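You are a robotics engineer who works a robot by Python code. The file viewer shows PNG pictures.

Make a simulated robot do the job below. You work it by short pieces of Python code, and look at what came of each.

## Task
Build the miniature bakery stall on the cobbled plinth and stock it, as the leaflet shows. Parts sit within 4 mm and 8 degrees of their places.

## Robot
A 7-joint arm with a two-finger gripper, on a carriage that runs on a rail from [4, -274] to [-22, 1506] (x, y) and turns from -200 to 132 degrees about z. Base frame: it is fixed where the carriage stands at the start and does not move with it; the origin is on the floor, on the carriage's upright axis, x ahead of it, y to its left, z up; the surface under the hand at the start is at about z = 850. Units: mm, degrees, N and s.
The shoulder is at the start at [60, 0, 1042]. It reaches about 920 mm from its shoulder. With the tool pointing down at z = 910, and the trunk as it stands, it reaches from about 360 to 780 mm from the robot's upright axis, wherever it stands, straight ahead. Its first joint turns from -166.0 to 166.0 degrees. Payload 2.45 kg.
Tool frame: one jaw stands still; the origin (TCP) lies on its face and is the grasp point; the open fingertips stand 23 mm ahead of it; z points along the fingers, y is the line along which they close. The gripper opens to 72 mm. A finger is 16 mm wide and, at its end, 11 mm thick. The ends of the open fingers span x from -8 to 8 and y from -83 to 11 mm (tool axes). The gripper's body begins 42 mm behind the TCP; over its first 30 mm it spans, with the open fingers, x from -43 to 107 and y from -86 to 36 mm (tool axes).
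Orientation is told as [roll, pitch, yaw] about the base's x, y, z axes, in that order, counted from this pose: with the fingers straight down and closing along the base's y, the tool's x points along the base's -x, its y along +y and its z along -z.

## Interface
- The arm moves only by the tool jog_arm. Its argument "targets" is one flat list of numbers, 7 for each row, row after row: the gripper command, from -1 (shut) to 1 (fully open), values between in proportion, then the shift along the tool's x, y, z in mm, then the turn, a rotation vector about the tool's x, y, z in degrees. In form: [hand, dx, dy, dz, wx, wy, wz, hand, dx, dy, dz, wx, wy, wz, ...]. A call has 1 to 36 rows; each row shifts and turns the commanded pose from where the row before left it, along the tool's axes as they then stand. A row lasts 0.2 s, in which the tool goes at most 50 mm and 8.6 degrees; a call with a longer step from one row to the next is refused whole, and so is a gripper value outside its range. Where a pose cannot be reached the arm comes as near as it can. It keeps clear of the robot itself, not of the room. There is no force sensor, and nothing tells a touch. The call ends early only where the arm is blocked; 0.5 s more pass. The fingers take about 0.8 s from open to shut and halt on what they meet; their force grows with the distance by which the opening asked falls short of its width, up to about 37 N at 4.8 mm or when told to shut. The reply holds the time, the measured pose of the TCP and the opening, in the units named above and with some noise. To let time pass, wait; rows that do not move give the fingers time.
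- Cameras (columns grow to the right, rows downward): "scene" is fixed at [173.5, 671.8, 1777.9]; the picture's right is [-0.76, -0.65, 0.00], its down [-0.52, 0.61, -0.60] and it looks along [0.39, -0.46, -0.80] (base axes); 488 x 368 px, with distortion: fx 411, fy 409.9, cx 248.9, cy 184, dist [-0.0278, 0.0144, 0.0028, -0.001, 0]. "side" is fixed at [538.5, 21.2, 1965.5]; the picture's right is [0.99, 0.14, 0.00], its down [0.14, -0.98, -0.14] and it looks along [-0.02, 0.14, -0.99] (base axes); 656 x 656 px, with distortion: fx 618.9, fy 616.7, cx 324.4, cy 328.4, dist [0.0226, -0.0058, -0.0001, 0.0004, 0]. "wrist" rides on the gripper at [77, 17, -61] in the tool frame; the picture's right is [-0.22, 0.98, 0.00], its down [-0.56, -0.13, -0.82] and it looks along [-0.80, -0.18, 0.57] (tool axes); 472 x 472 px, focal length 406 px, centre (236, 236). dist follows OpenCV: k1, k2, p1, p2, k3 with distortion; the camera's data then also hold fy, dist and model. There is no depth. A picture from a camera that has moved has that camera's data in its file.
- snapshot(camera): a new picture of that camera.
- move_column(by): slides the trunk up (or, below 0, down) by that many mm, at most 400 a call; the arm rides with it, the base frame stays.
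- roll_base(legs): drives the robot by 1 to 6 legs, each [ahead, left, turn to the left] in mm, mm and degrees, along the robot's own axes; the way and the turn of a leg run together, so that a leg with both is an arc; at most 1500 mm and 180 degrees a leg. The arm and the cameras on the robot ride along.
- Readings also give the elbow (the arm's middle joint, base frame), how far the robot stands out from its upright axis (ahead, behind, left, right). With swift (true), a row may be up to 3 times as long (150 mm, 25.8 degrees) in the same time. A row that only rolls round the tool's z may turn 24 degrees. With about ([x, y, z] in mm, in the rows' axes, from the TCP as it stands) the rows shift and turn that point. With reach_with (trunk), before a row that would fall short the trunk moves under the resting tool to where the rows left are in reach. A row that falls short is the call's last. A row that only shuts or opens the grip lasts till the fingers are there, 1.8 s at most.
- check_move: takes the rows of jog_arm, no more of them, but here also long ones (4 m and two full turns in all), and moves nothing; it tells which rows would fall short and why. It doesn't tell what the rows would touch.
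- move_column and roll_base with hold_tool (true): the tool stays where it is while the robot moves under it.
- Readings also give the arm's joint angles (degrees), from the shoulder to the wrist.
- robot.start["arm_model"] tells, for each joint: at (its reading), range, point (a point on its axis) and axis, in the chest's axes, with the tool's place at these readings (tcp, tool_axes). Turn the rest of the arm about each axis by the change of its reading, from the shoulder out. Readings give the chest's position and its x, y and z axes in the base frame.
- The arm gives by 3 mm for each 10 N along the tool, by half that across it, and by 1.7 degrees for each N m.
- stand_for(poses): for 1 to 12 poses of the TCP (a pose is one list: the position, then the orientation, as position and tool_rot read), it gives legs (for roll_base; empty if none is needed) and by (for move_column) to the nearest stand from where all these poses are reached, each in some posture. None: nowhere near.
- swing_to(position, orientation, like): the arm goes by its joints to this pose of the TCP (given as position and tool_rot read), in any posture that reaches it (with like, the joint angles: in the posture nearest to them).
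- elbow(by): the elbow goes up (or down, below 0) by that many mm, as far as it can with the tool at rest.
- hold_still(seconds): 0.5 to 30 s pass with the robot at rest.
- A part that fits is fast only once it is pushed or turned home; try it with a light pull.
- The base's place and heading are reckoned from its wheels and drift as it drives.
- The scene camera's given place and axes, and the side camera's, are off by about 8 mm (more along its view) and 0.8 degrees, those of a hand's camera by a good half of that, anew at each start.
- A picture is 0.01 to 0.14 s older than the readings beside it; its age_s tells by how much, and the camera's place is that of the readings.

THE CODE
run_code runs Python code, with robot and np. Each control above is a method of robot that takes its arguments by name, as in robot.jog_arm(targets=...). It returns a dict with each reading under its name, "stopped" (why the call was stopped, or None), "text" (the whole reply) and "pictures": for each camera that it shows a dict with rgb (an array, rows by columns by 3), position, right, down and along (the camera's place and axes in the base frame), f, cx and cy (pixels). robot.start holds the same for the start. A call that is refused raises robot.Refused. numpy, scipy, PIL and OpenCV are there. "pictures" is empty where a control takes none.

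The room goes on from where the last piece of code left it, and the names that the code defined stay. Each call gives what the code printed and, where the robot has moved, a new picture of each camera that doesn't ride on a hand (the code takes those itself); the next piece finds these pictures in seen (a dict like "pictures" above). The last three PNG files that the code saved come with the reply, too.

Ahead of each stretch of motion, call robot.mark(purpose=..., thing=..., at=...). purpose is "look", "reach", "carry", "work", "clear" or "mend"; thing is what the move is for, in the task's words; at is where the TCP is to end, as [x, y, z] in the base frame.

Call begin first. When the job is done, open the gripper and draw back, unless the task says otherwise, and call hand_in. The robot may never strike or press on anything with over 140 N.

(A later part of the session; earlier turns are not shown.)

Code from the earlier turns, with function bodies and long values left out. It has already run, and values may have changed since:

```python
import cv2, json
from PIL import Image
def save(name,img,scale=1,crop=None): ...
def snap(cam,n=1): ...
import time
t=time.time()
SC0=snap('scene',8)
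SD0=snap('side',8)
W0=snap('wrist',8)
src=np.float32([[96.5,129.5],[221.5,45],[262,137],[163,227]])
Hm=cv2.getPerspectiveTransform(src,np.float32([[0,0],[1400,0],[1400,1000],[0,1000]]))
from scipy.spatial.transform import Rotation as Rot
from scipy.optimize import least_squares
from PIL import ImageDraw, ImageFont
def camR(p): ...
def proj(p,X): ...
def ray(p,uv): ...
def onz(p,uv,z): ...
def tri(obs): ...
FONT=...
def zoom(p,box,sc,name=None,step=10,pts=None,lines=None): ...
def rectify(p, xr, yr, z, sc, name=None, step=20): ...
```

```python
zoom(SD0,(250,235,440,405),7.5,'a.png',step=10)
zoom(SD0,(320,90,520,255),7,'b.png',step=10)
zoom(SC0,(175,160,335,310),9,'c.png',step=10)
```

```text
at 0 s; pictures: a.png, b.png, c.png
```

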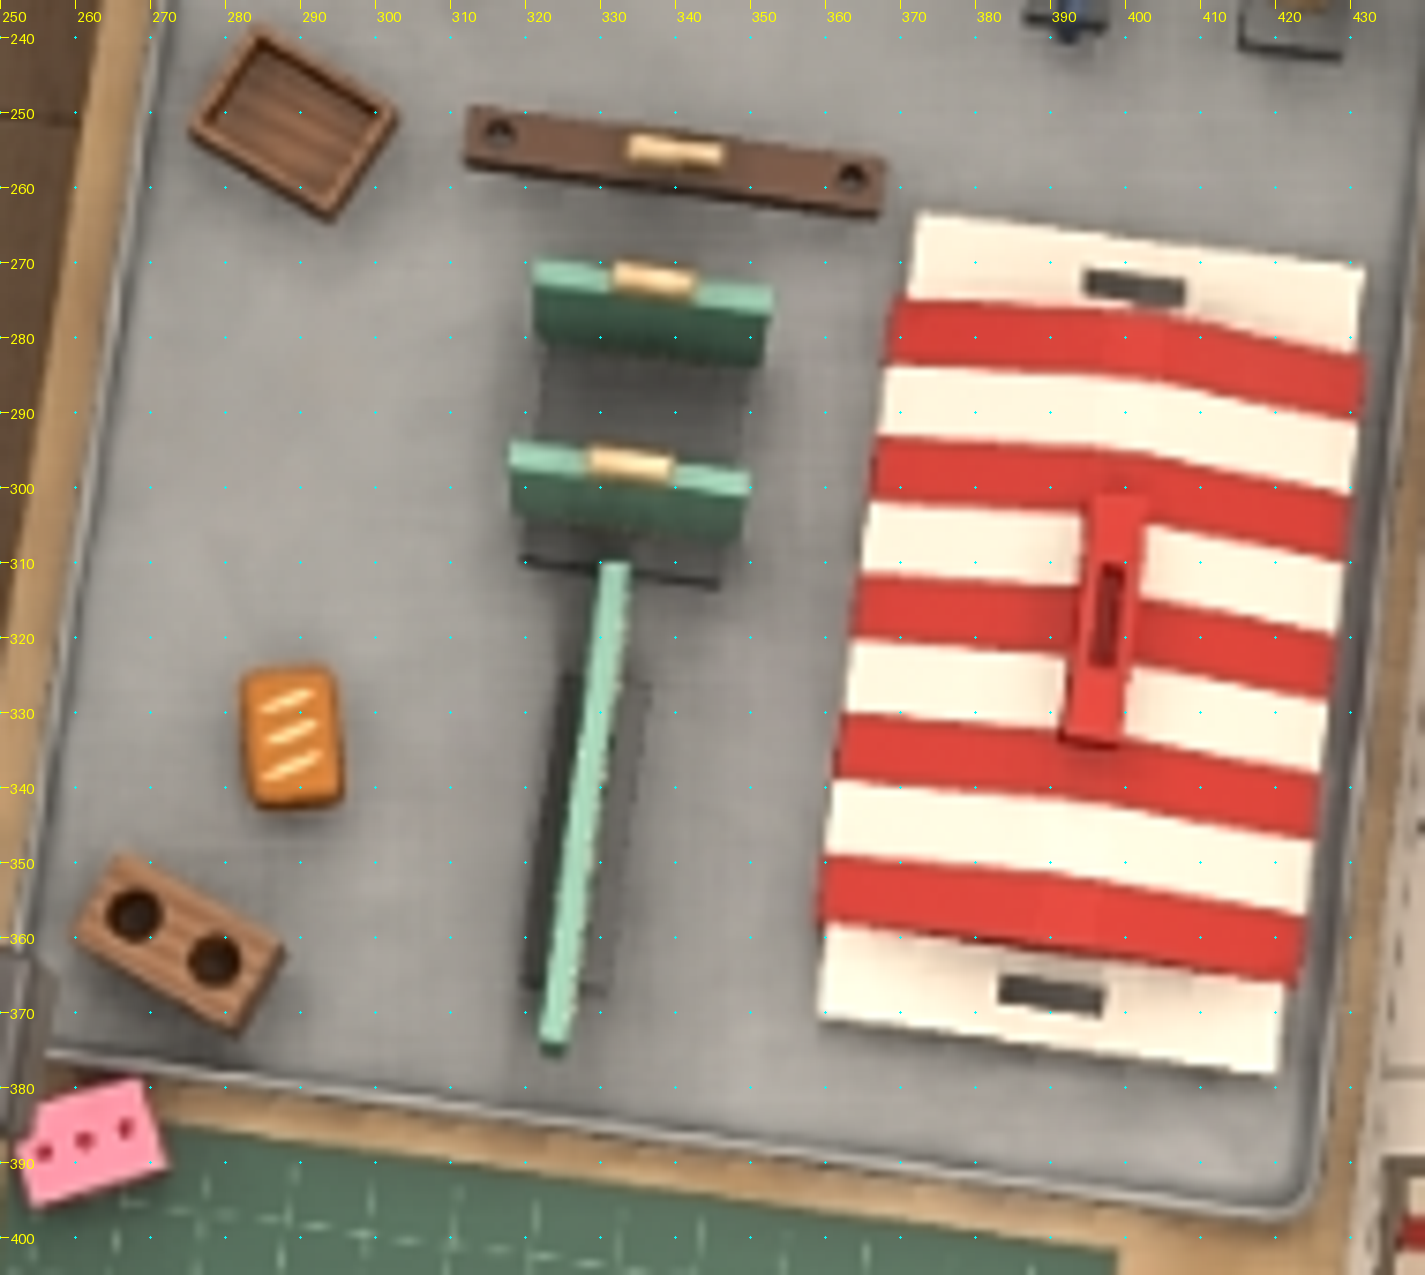

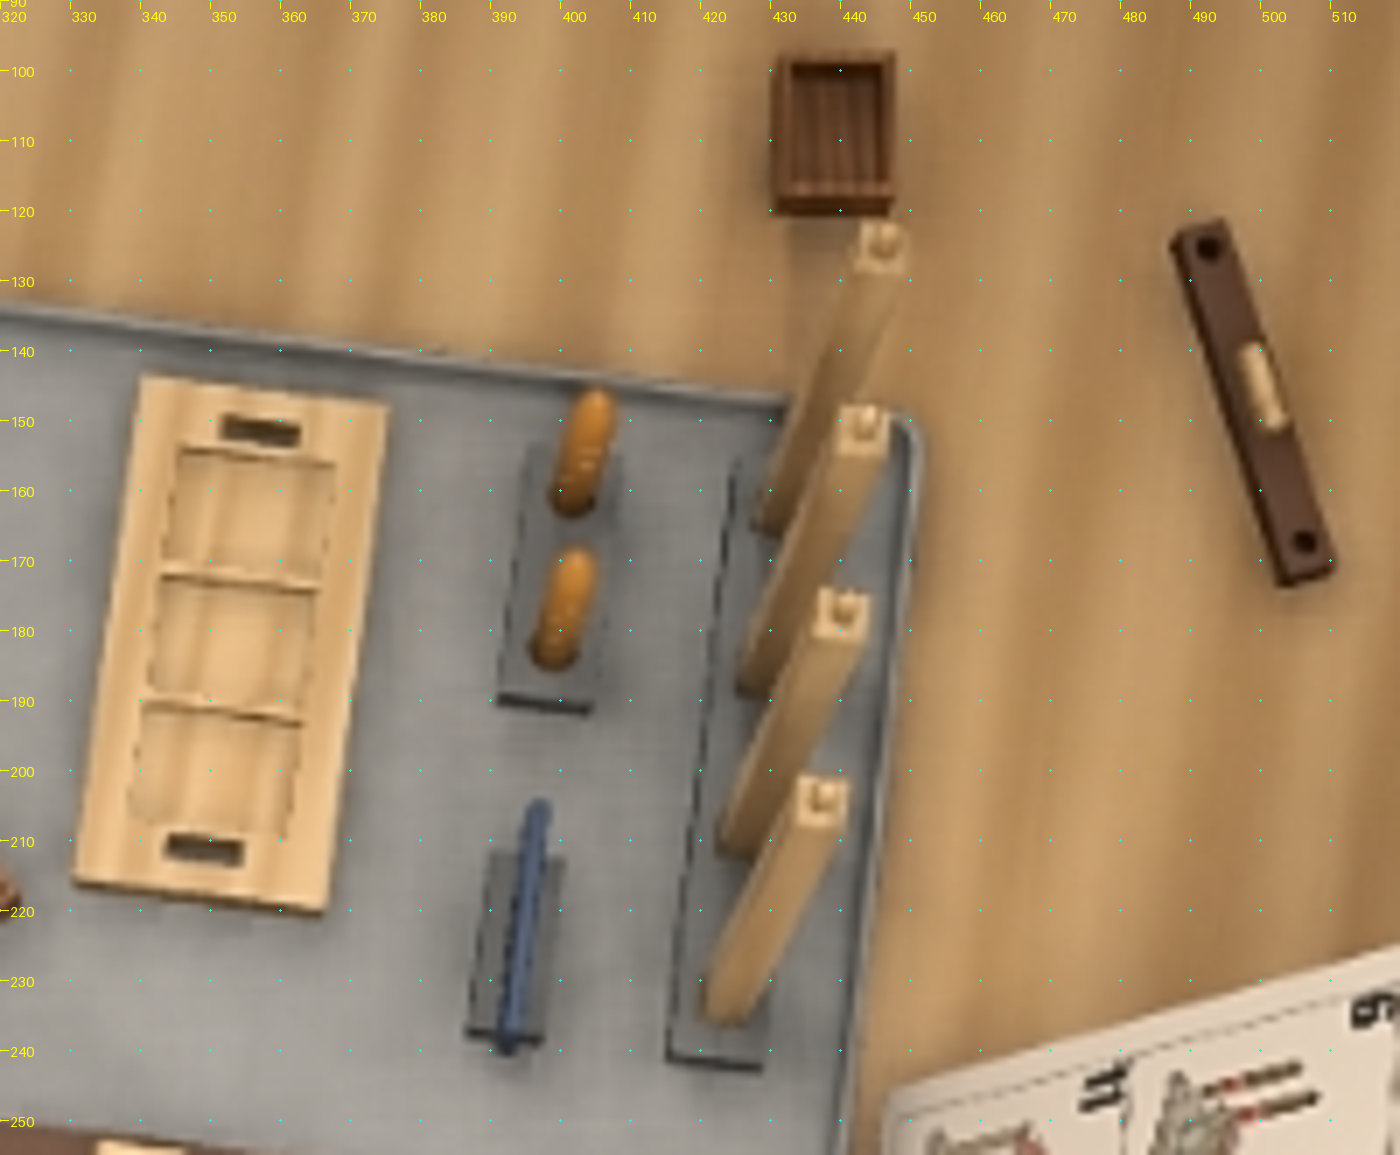

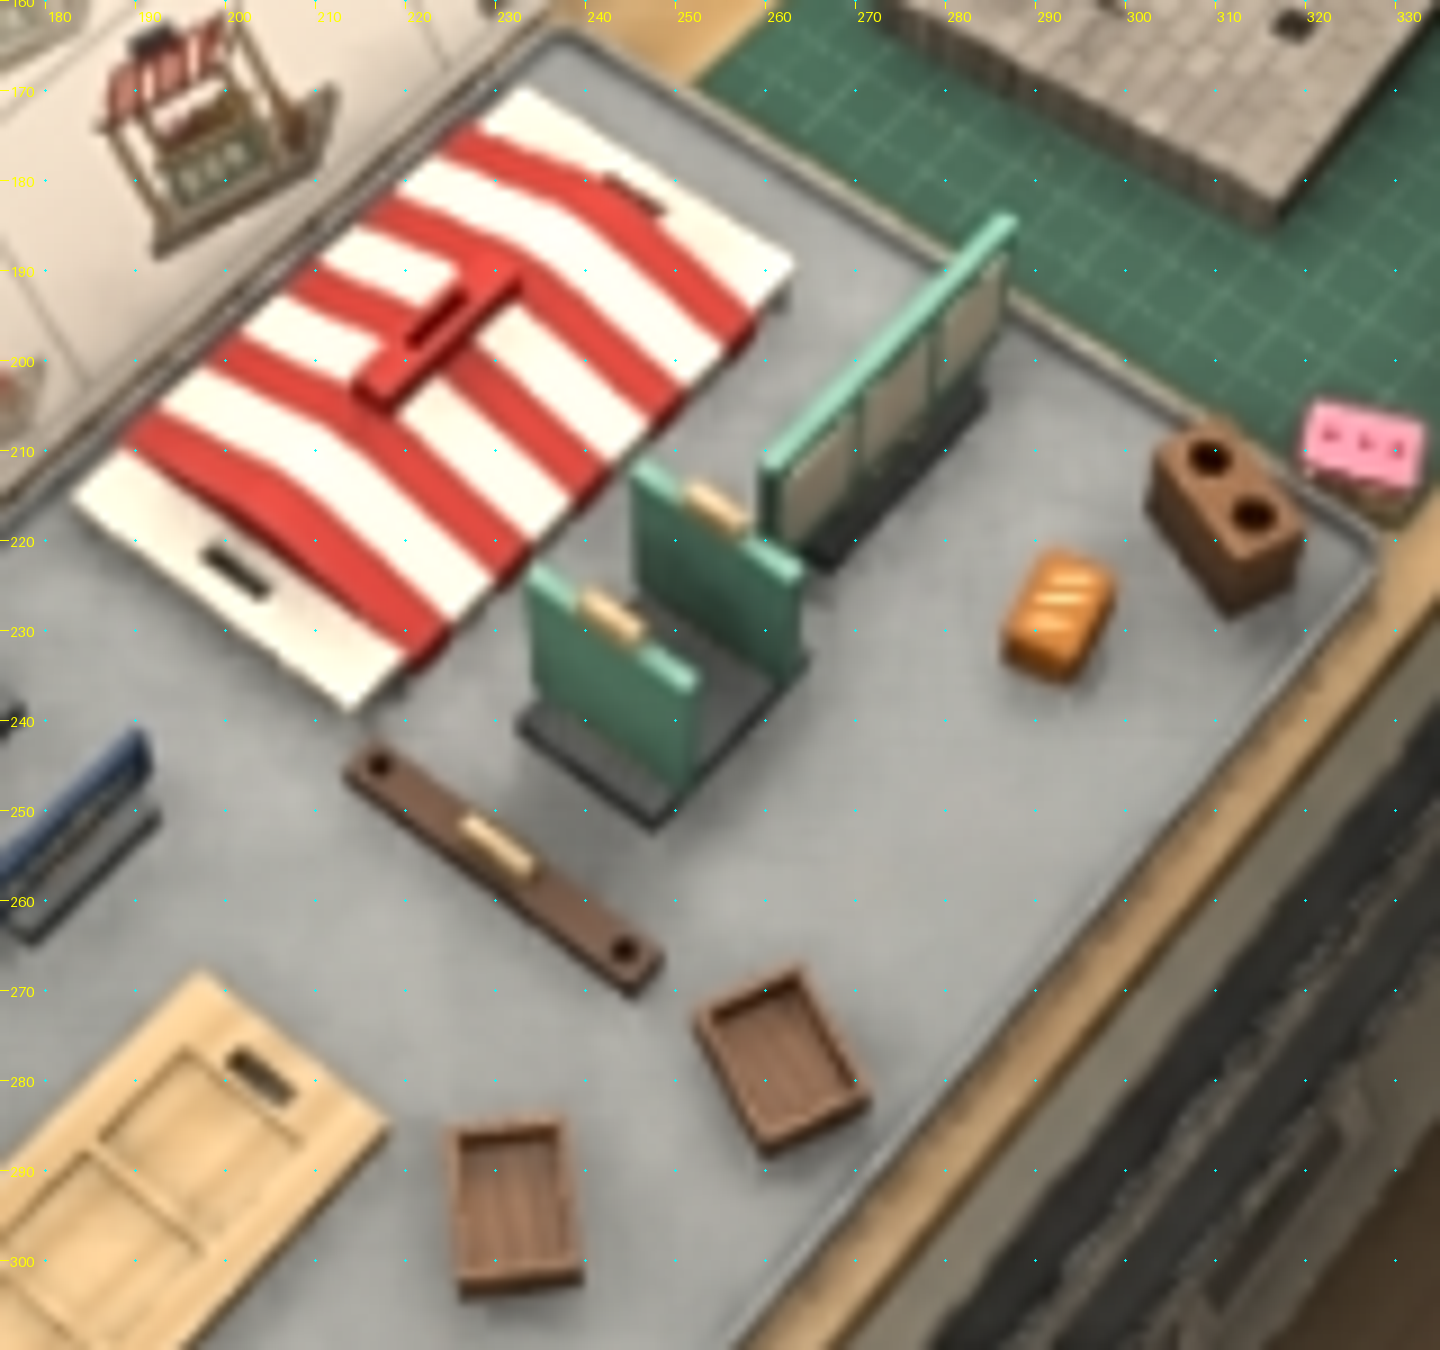

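```python
def Z(o,sc): return lambda a,b:(a/sc+o[0],b/sc+o[1])
s1=Z((215,370),6); c1=Z((245,95),9); w1=Z((0,20),5.5); w2=Z((272,0),6)
s2=Z((250,235),7.5); s3=Z((320,90),7); c2=Z((175,160),9); c3=Z((50,160),4.5)
OBS={
'pl_BR':dict(sd=s1(481,329),sc=c1(645,793),w0=w1(1044,211)),
'pl_FR':dict(sd=s1(991,364),sc=c1(243,574)),
'pl_FL':dict(sd=s1(941,1297),sc=c1(657,127),w0=w1(209,1146)),
'hBR':dict(sd=s1(570,557),sc=c1(664,610),w0=w1(746,497)),
'hFR':dict(sd=s1(871,579),sc=c1(429,489),w0=w1(972,867)),
'hFL':dict(sd=s1(835,1214),sc=c1(697,190),w0=w1(192,1043)),
'sR':dict(sd=s1(714,666),sc=c1(590,498),w0=w1(724,734)),
'sL':dict(sd=s1(686,1100),w0=w1(156,875)),
'sF':dict(sd=s1(787,888),sc=c1(615,360),w0=w1(508,897)),
'aw_-x-y':dict(sd=s2(817,1018),sc=c2(796,264),w0=w2(408,769)),
'aw_+x-y':dict(sd=s2(1277,1073),sc=c2(523,86),w0=w2(426,1219)),
'aw_-x+y':dict(sd=s2(917,211),sc=c2(350,713)),
'aw_+x+y':dict(sd=s2(1366,267),sc=c2(70,496)),
'aw_s-y':dict(sd=s2(1051,995),w0=w2(492,1004)),
'aw_s+y':dict(sd=s2(1134,288),sc=c2(236,572)),
'aw_rs':dict(sd=s2(1107,615),sc=c2(436,316),w0=w2(1100,1043)),
'fp_top-y':dict(sd=s2(553,1043),sc=c2(1008,214),w0=w2(308,709)),
'fp_top+y':dict(sd=s2(616,562),sc=c2(767,466)),
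'sp1_-x':dict(sd=s2(509,454),sc=c2(800,575)),
'sp1_+x':dict(sd=s2(750,484),sc=c2(638,465)),
'sp2_-x':dict(sd=s2(533,271),sc=c2(694,684)),
'sp2_+x':dict(sd=s2(773,299),sc=c2(530,569)),
'sp1_t':dict(sd=s2(631,462),sc=c2(715,503)),
'sp2_t':dict(sd=s2(654,277),sc=c2(609,612)),
'b1_h-x':dict(sd=s2(500,132),sc=c2(624,949)),
'b1_h+x':dict(sd=s2(852,177),sc=c2(379,765)),
'b1_t':dict(sd=s2(676,152),sc=c2(497,844)),
'bk_h1':dict(sd=s2(134,915),sc=c2(1252,515)),
'bk_h2':dict(sd=s2(214,961),sc=c2(1209,457)),
'cake':dict(sd=s1(278,102),sc=c1(735,1027)),
'yellow':dict(sd=s1(214,320),sc=c1(880,903)),
'bread':dict(sd=s2(291,733),sc=c2(1064,598)),
'ct_-x-y':dict(sd=s3(73,876),sc=c2(391,1125)),
'ct_+x-y':dict(sd=s3(327,908),sc=c2(201,968)),
'ct_-x+y':dict(sd=s3(141,375),sc=c3(557,777)),
'ct_+x+y':dict(sd=s3(391,405),sc=c3(461,690)),
'ct_s-y':dict(sd=s3(204,850),sc=c2(261,1077)),
'ct_s+y':dict(sd=s3(260,431),sc=c3(525,714)),
'p1':dict(sd=s3(823,801),sc=c3(491,205)),
'p2':dict(sd=s3(843,614),sc=c3(420,265)),
'p3':dict(sd=s3(864,430),sc=c3(346,330)),
'p4':dict(sd=s3(883,248),sc=c3(268,397)),
'b2_h+y':dict(sd=s3(1208,248),sc=c3(73,544)),
'b2_h-y':dict(sd=s3(1304,541),sc=c3(162,400)),
'bg1':dict(sd=s3(578,556),sc=c3(464,483)),
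'bg2':dict(sd=s3(598,397),sc=c3(398,550)),
'sg-y':dict(sd=s3(510,1035),sc=c3(632,367)),
'sg+y':dict(sd=s3(540,800),sc=c3(550,445)),
'cr1a':dict(sd=s2(258,24),sc=c2(762,1152)),
'cr1b':dict(sd=s2(399,116),sc=c2(694,1015)),
'cr1c':dict(sd=s2(329,219),sc=c2(800,963)),
'cr1d':dict(sd=s2(188,128),sc=c2(872,1094)),
'cr3a':dict(sd=s3(779,53),sc=c3(157,749)),
'cr3b':dict(sd=s3(896,52),sc=c3(109,714)),
'cr3c':dict(sd=s3(894,197),sc=c3(171,652)),
'cr3d':dict(sd=s3(777,197),sc=c3(219,686)),
'mat':dict(sd=s1(1104,191),sc=c1(63,671)),
}
def perturb(p,d):
    q=dict(p); R=camR(p); R2=(Rot.from_rotvec(np.radians(d[3:6])).as_matrix()@R.T).T
    q['position']=p['position']+d[:3]; q['right'],q['down'],q['along']=R2
    return q
V0=dict(sd=SD0,sc=SC0,w0=W0); names=list(OBS)
X0=np.array([tri([(V0[c],np.array(uv)) for c,uv in OBS[n].items()])[0] for n in names])
def res(x):
    cams={c:perturb(V0[c],x[6*i:6*i+6]) for i,c in enumerate(V0)}
    X=x[18:].reshape(-1,3); r=[]
    for n,P in zip(names,X):
        for c,uv in OBS[n].items(): r+=list((proj(cams[c],P)-uv)/0.35)
    r+=list(x[:12]/np.array([6,6,8,.5,.5,.5]*2))+list(x[12:18]/np.array([3,3,3,.3,.3,.3]))
    pz=[X[names.index(n),2] for n in names[:9]]; r+=list((pz-np.mean(pz))/.3)
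    r.append((X[names.index('b2_h+y'),2]-X[names.index('b1_h+x'),2]+2)/2)
    return np.array(r)
sol=least_squares(res,np.r_[np.zeros(18),X0.ravel()],loss='soft_l1')
print(sol.x[:18].reshape(3,6), np.sqrt(np.mean(sol.fun**2)))
PT=dict(zip(names,sol.x[18:].reshape(-1,3)))
CAM={c:perturb(V0[c],sol.x[6*i:6*i+6]) for i,c in enumerate(V0)}
for n in names: print(n,PT[n],[round(float(np.linalg.norm(proj(CAM[c],PT[n])-uv)),1) for c,uv in OBS[n].items()])
```

```text
[[-1.43  4.   17.9   0.55  0.16  0.51]
 [-0.27 -2.19 -6.71 -0.15 -0.33 -0.14]
 [ 0.42 -0.32 -0.31  0.33  0.08 -0.14]] 0.44494961740433886
pl_BR [484.43  15.68 869.32] [0.1, 1.0, 0.2]
pl_FR [634.82  28.02 869.31] [0.2, 0.5]
pl_FL [ 655.4  -233.97  869.38] [0.2, 0.9, 0.1]
hBR [520.44 -45.77 869.36] [0.0, 0.2, 0.0]
hFR [608.93 -39.11 869.41] [0.2, 0.3, 0.1]
hFL [ 622.81 -215.89  869.31] [0.1, 0.1, 0.1]
sR [566.76 -70.58 869.38] [0.1, 0.1, 0.1]
sL [ 576.24 -191.39  869.3 ] [0.1, 0.1]
sF [ 596.77 -129.12  869.34] [0.1, 0.2, 0.0]
aw_-x-y [583.38 129.09 866.33] [0.3, 0.2, 0.1]
aw_+x-y [694.2  131.03 867.04] [0.3, 0.1, 0.1]
aw_-x+y [580.01 331.38 864.65] [0.0, 0.0]
aw_+x+y [691.17 332.58 867.36] [0.1, 0.1]
aw_s-y [638.19 142.41 866.86] [0.1, 0.0]
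aw_s+y [635.67 319.34 866.61] [0.1, 0.2]
aw_rs [636.94 230.9  896.51] [0.1, 0.4, 0.1]
fp_top-y [522.01 109.53 921.59] [0.4, 0.4, 0.2]
fp_top+y [520.08 221.98 922.26] [0.1, 0.1]
sp1_-x [491.43 243.65 922.09] [0.1, 0.1]
sp1_+x [548.03 244.81 921.98] [0.1, 0.2]
sp2_-x [490.73 287.96 922.67] [0.1, 0.1]
sp2_+x [547.33 289.42 923.01] [0.0, 0.1]
sp1_t [520.16 244.43 929.85] [0.0, 0.0]
sp2_t [519.2  288.91 929.93] [0.1, 0.1]
b1_h-x [474.6  336.45 863.78] [0.1, 0.1]
b1_h+x [563.02 337.97 862.78] [0.1, 0.2]
b1_t [519.07 336.56 868.89] [0.2, 0.2]
bk_h1 [418.78 127.18 886.95] [0.1, 0.1]
bk_h2 [439.37 119.09 887.42] [0.1, 0.1]
cake [413.68  73.44 868.32] [0.1, 0.1]
yellow [405.47   6.86 867.91] [0.0, 0.0]
bread [447.49 177.47 874.5 ] [0.1, 0.2]
ct_-x-y [489.12 413.16 861.26] [0.1, 0.2]
ct_+x-y [558.04 413.75 862.68] [0.1, 0.2]
ct_-x+y [487.06 557.55 862.06] [0.1, 0.1]
ct_+x+y [555.81 559.05 861.38] [0.0, 0.1]
ct_s-y [523.38 425.42 862.32] [0.1, 0.1]
ct_s+y [521.7  546.35 861.9 ] [0.2, 0.2]
p1 [ 666.06  403.81 1014.2 ] [0.1, 0.1]
p2 [ 665.23  450.   1014.64] [0.0, 0.0]
p3 [ 664.72  496.6  1013.61] [0.0, 0.0]
p4 [ 663.86  542.95 1013.5 ] [0.2, 0.2]
b2_h+y [772.46 638.81 858.62] [0.3, 0.4]
b2_h-y [807.3  556.85 859.65] [0.1, 0.2]
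bg1 [607.86 495.14 924.63] [0.0, 0.1]
bg2 [607.28 539.95 922.  ] [0.2, 0.3]
sg-y [610.59 379.73 882.67] [0.2, 0.4]
sg+y [609.22 443.09 886.77] [0.1, 0.1]
cr1a [410.36 356.02 860.89] [0.0, 0.1]
cr1b [448.87 337.77 860.46] [0.0, 0.1]
cr1c [436.01 308.52 862.7 ] [0.0, 0.1]
cr1d [397.74 326.05 864.  ] [0.0, 0.0]
cr3a [647.75 676.36 861.94] [0.2, 0.3]
cr3b [679.88 681.2  862.34] [0.1, 0.1]
cr3c [685.25 641.5  857.28] [0.0, 0.0]
cr3d [652.96 636.81 856.89] [0.2, 0.3]
mat [663.81  84.45 847.61] [0.2, 0.3]
at 0 s; pictures: none, as the robot has not moved
```

```python
R0=np.diag([-1.,1.,-1.])
def RM(rpy): return Rot.from_euler('xyz',rpy,degrees=True).as_matrix()@R0
def RPY(R): return Rot.from_matrix(R@R0).as_euler('xyz',degrees=True)
def G(w): return float(np.clip(w/36.-1,-1,1))
CMD=np.array([396.0,69.3,1103.9,0,0,0,72.])   # x,y,z,roll,pitch,yaw,opening
LAST=robot.start; LOG=[]
def plan(wps,r=35,acc=14.,start=None):
    # wps: list of (pose7, vmax mm/row[, blend radius])
    P=[np.array(CMD if start is None else start,float)]+[np.array(w[0],float) for w in wps]; V=[w[1] for w in wps]
    RR=[w[2] if len(w)>2 else r for w in wps]
    L=lambda a,b:max(np.linalg.norm(a[:3]-b[:3]),np.linalg.norm(a[3:6]-b[3:6])*2,1e-6)
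    pts=[P[0]];vs=[V[0]];cur=P[0]
    for i in range(1,len(P)):
        if i<len(P)-1 and RR[i-1]>0:
            l1,l2=L(P[i-1],P[i]),L(P[i],P[i+1]); f1=min(RR[i-1]/l1,.5 if i>1 else .7); f2=min(RR[i-1]/l2,.5 if i<len(P)-2 else .7)
            a=P[i]+(P[i-1]-P[i])*f1; b=P[i]+(P[i+1]-P[i])*f2
        else: a=b=P[i]
        for t in np.linspace(0,1,60)[1:]: pts.append(cur+(a-cur)*t); vs.append(V[i-1])
        if a is not b:
            for t in np.linspace(0,1,40)[1:]: pts.append((1-t)**2*a+2*t*(1-t)*P[i]+t*t*b); vs.append(V[i-1]*(1-t)+V[i]*t)
        cur=b
    pts=np.array(pts); vs=np.array(vs,float)
    d=np.diff(pts,axis=0); ds=np.maximum(np.maximum(np.linalg.norm(d[:,:3],axis=1),np.linalg.norm(d[:,3:6],axis=1)*46/8.0),1e-6)
    v=np.minimum(vs,46.); v[0]=min(v[0],4); v[-1]=min(v[-1],3)
    for i in range(1,len(v)): v[i]=min(v[i],np.sqrt(v[i-1]**2+2*acc*ds[i-1]))
    for i in range(len(v)-2,-1,-1): v[i]=min(v[i],np.sqrt(v[i+1]**2+2*acc*ds[i]))
    T=np.r_[0,np.cumsum(ds*2/(v[1:]+v[:-1]))]; n=max(1,int(np.ceil(T[-1])))
    tt=np.linspace(0,T[-1],n+1)[1:]
    return np.stack([np.interp(tt,T,pts[:,k]) for k in range(7)],1)
def torows(poses,start=None):
    rows=[];c=np.array(CMD if start is None else start,float)
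    for q in poses:
        Ra,Rb=RM(c[3:6]),RM(q[3:6])
        rows.append([G(q[6]),*(Ra.T@(q[:3]-c[:3])),*np.degrees(Rot.from_matrix(Ra.T@Rb).as_rotvec())]); c=q
    return np.array(rows)
def meas(r=None):
    r=r or LAST; return np.r_[r['position'],r['tool_rot'],r['width']]
def run(poses,quiet=False,**kw):
    global CMD,LAST
    poses=np.array(poses,float).reshape(-1,7)
    for i in range(0,len(poses),36):
        ch=poses[i:i+36]
        r=robot.jog_arm(targets=[float(x) for x in torows(ch).ravel()],**kw)
        CMD=ch[-1].copy(); LAST=r; LOG.append((r['time_s'],CMD.copy(),meas(r),r['joint angles']))
        if r['stopped'] or 'short' in r['text']:
            print('!!',r['stopped'],r['text']); break
    if not quiet: print('t',r['time_s'],'rows',len(poses),'meas',meas(),'meas-cmd',meas()-CMD)
    return r
def go(*wps,quiet=False,**kw): return run(plan(list(wps),**kw),quiet)
def check(poses):
    rows=torows(poses)
    return robot.check_move(targets=[float(x) for x in rows[:36].ravel()])['text']
VIEWS={}
def look(name):
    p=snap('wrist',3); p['tcp']=meas().copy(); p['cmd']=CMD.copy(); p['base']=BASEID; VIEWS[name]=p
    R=RM(p['tcp'][3:6]); print(name,'cam in tool',R.T@(p['position']-p['tcp'][:3]),'age',p['age_s'])
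    return p
BASEID=0
W0['tcp']=meas().copy(); W0['cmd']=CMD.copy(); W0['base']=0; VIEWS['w0']=W0
ps=plan([([500,166,1040,0,0,-65,40],46),([527,166,975,0,0,-89,30],40)])
print(len(ps),check(ps))
robot.mark(purpose='reach',thing='counter front panel',at=[524,166,927])
r=run(ps); print(r['text'])
p=look('fp_hover'); zoom(p,(0,0,472,472),2.6,'a.png',step=20)
```

```text
15 every row is in reach
t 3.5 rows 15 meas [526.5 166.4 973.7  -0.2   0.2 -89.2  30.3] meas-cmd [-0.5  0.4 -1.3 -0.2  0.2 -0.2  0.3]
time_s: 3.5
position: [526.5, 166.4, 973.7]
tool_rot: [-0.2, 0.2, -89.2]
width: 30.3
joint angles: [-11.8, 32.2, 10.6, 105.1, -21.3, 50.8, 102.4]
elbow: [303.0, 54.5, 1365.2]
joints allow a turn about the tool's z of: [200.0, -300.0]
trunk travel left (down, up): [-525.0, 65.0]
robot x, y, heading: [0.7, -2.0, -0.2]
stands out: [588.0, 228.0, 1718.0, 486.0]
chest position: [0.3, 0.3, 1043.9]
chest axes: [[1.0, 0.0, 0.0001], [0.0, 1.0, 0.0], [-0.0001, 0.0, 1.0]]
fp_hover cam in tool [ 77.77  17.37 -60.89] age 0.034
at 4 s; pictures: scene, side, a.png
```

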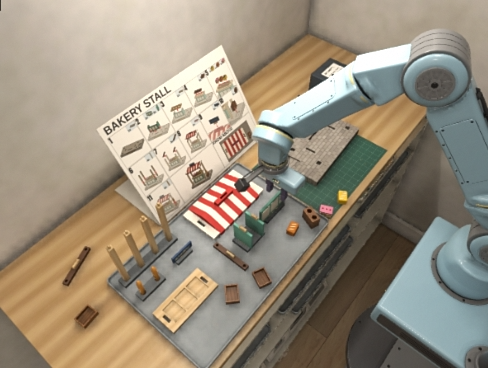

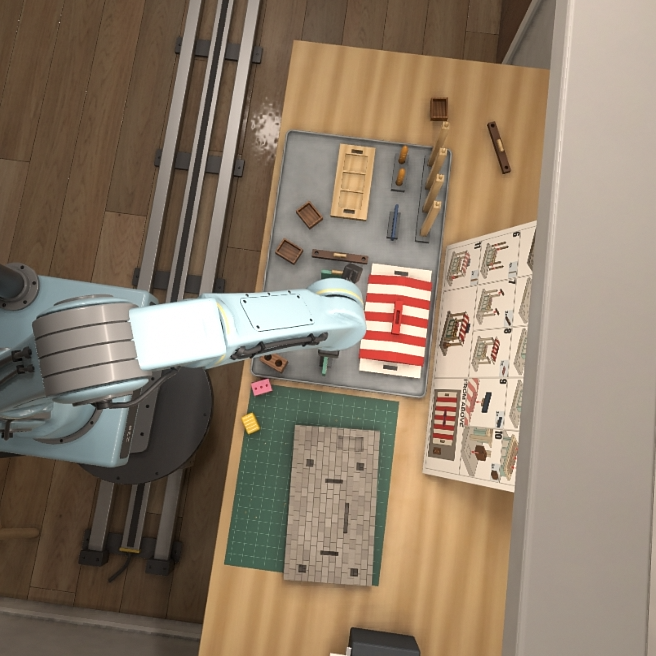

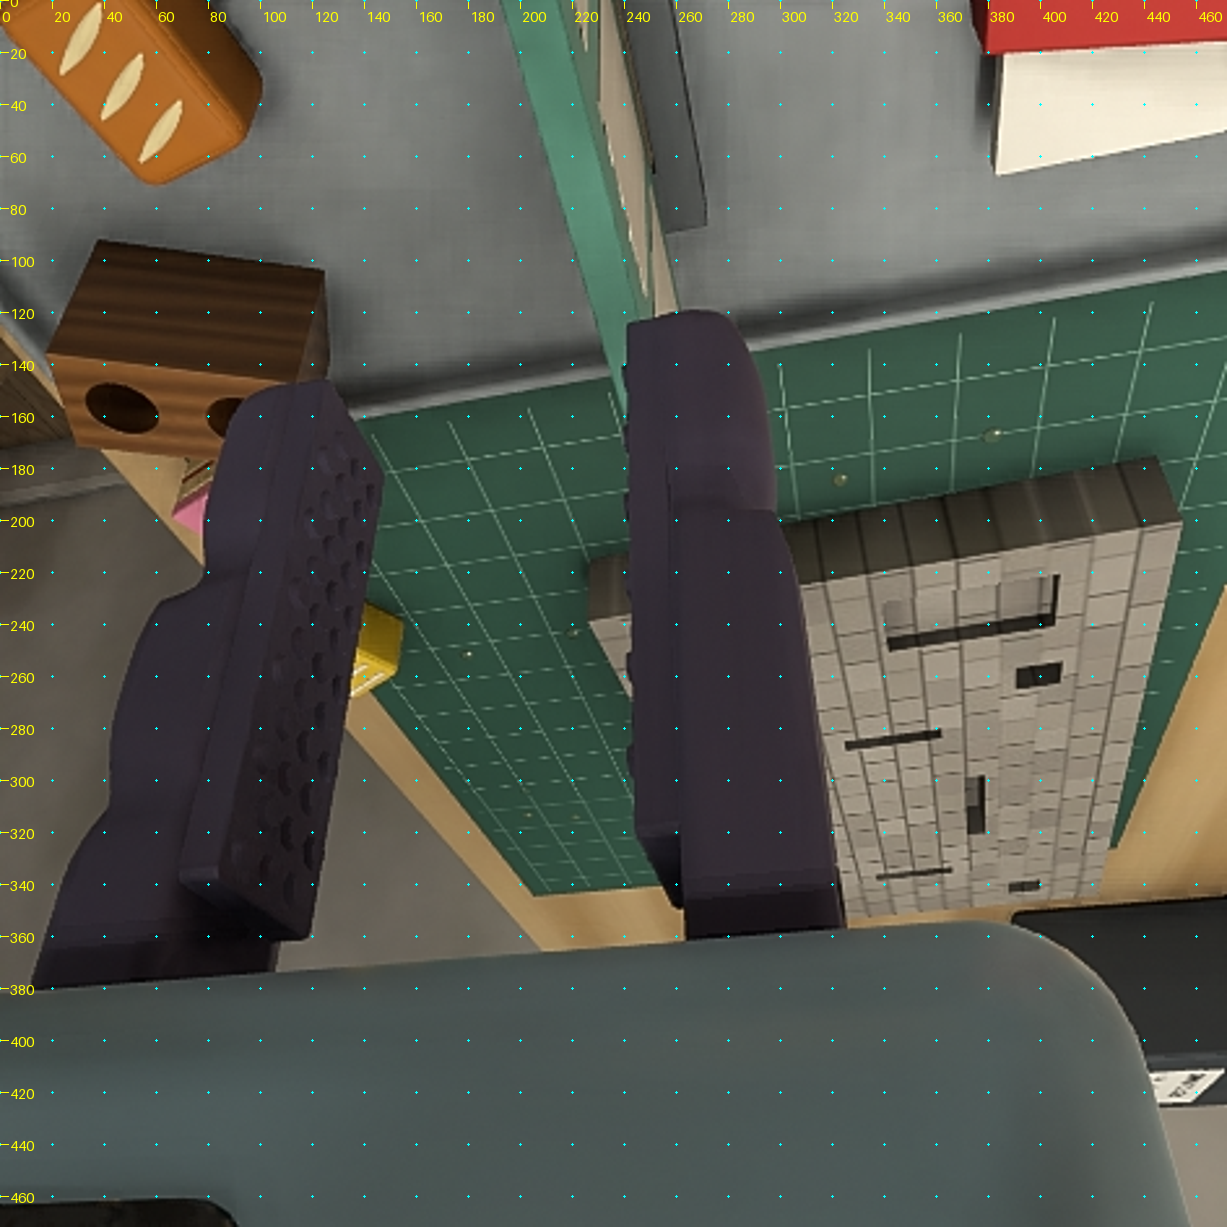

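```python
for n,p in VIEWS.items():
    for key in('tcp','cmd'):
        R=RM(p[key][3:6]); print(n,key,R.T@(p['position']-p[key][:3]),(camR(p)@R).round(4).tolist())
for i in range(3):
    q=robot.snapshot(camera='wrist')['pictures']['wrist']; print(q['position'],q['right'].tolist(),q['age_s'])
p=VIEWS['fp_hover']
zoom(p,(290,160,472,360),7,'a.png',step=10)
zoom(p,(170,0,320,200),7,'b.png',step=10)
zoom(p,(60,110,270,370),5.5,'c.png',step=10)
```

```text
w0 tcp [ 78.6  18.8 -61. ] [[-0.2165, 0.9763, -0.0013], [-0.5603, -0.1253, -0.8187], [-0.7995, -0.1765, 0.5742]]
w0 cmd [ 78.6  18.8 -61. ] [[-0.2165, 0.9763, -0.0013], [-0.5603, -0.1253, -0.8187], [-0.7995, -0.1765, 0.5742]]
fp_hover tcp [ 77.77  17.37 -60.89] [[-0.2172, 0.9761, -0.0018], [-0.5574, -0.1255, -0.8207], [-0.8013, -0.1773, 0.5714]]
fp_hover cmd [ 77.91  17.36 -59.8 ] [[-0.2206, 0.9754, 0.0024], [-0.5598, -0.1246, -0.8192], [-0.7987, -0.182, 0.5735]]
[ 543.   244.2 1034.8] [0.979, -0.2035, -0.0024] 0.034
[ 543.   244.2 1034.8] [0.979, -0.2035, -0.0024] 0.034
[ 543.   244.2 1034.8] [0.979, -0.2035, -0.0024] 0.034
at 4 s; pictures: a.png, b.png, c.png
```

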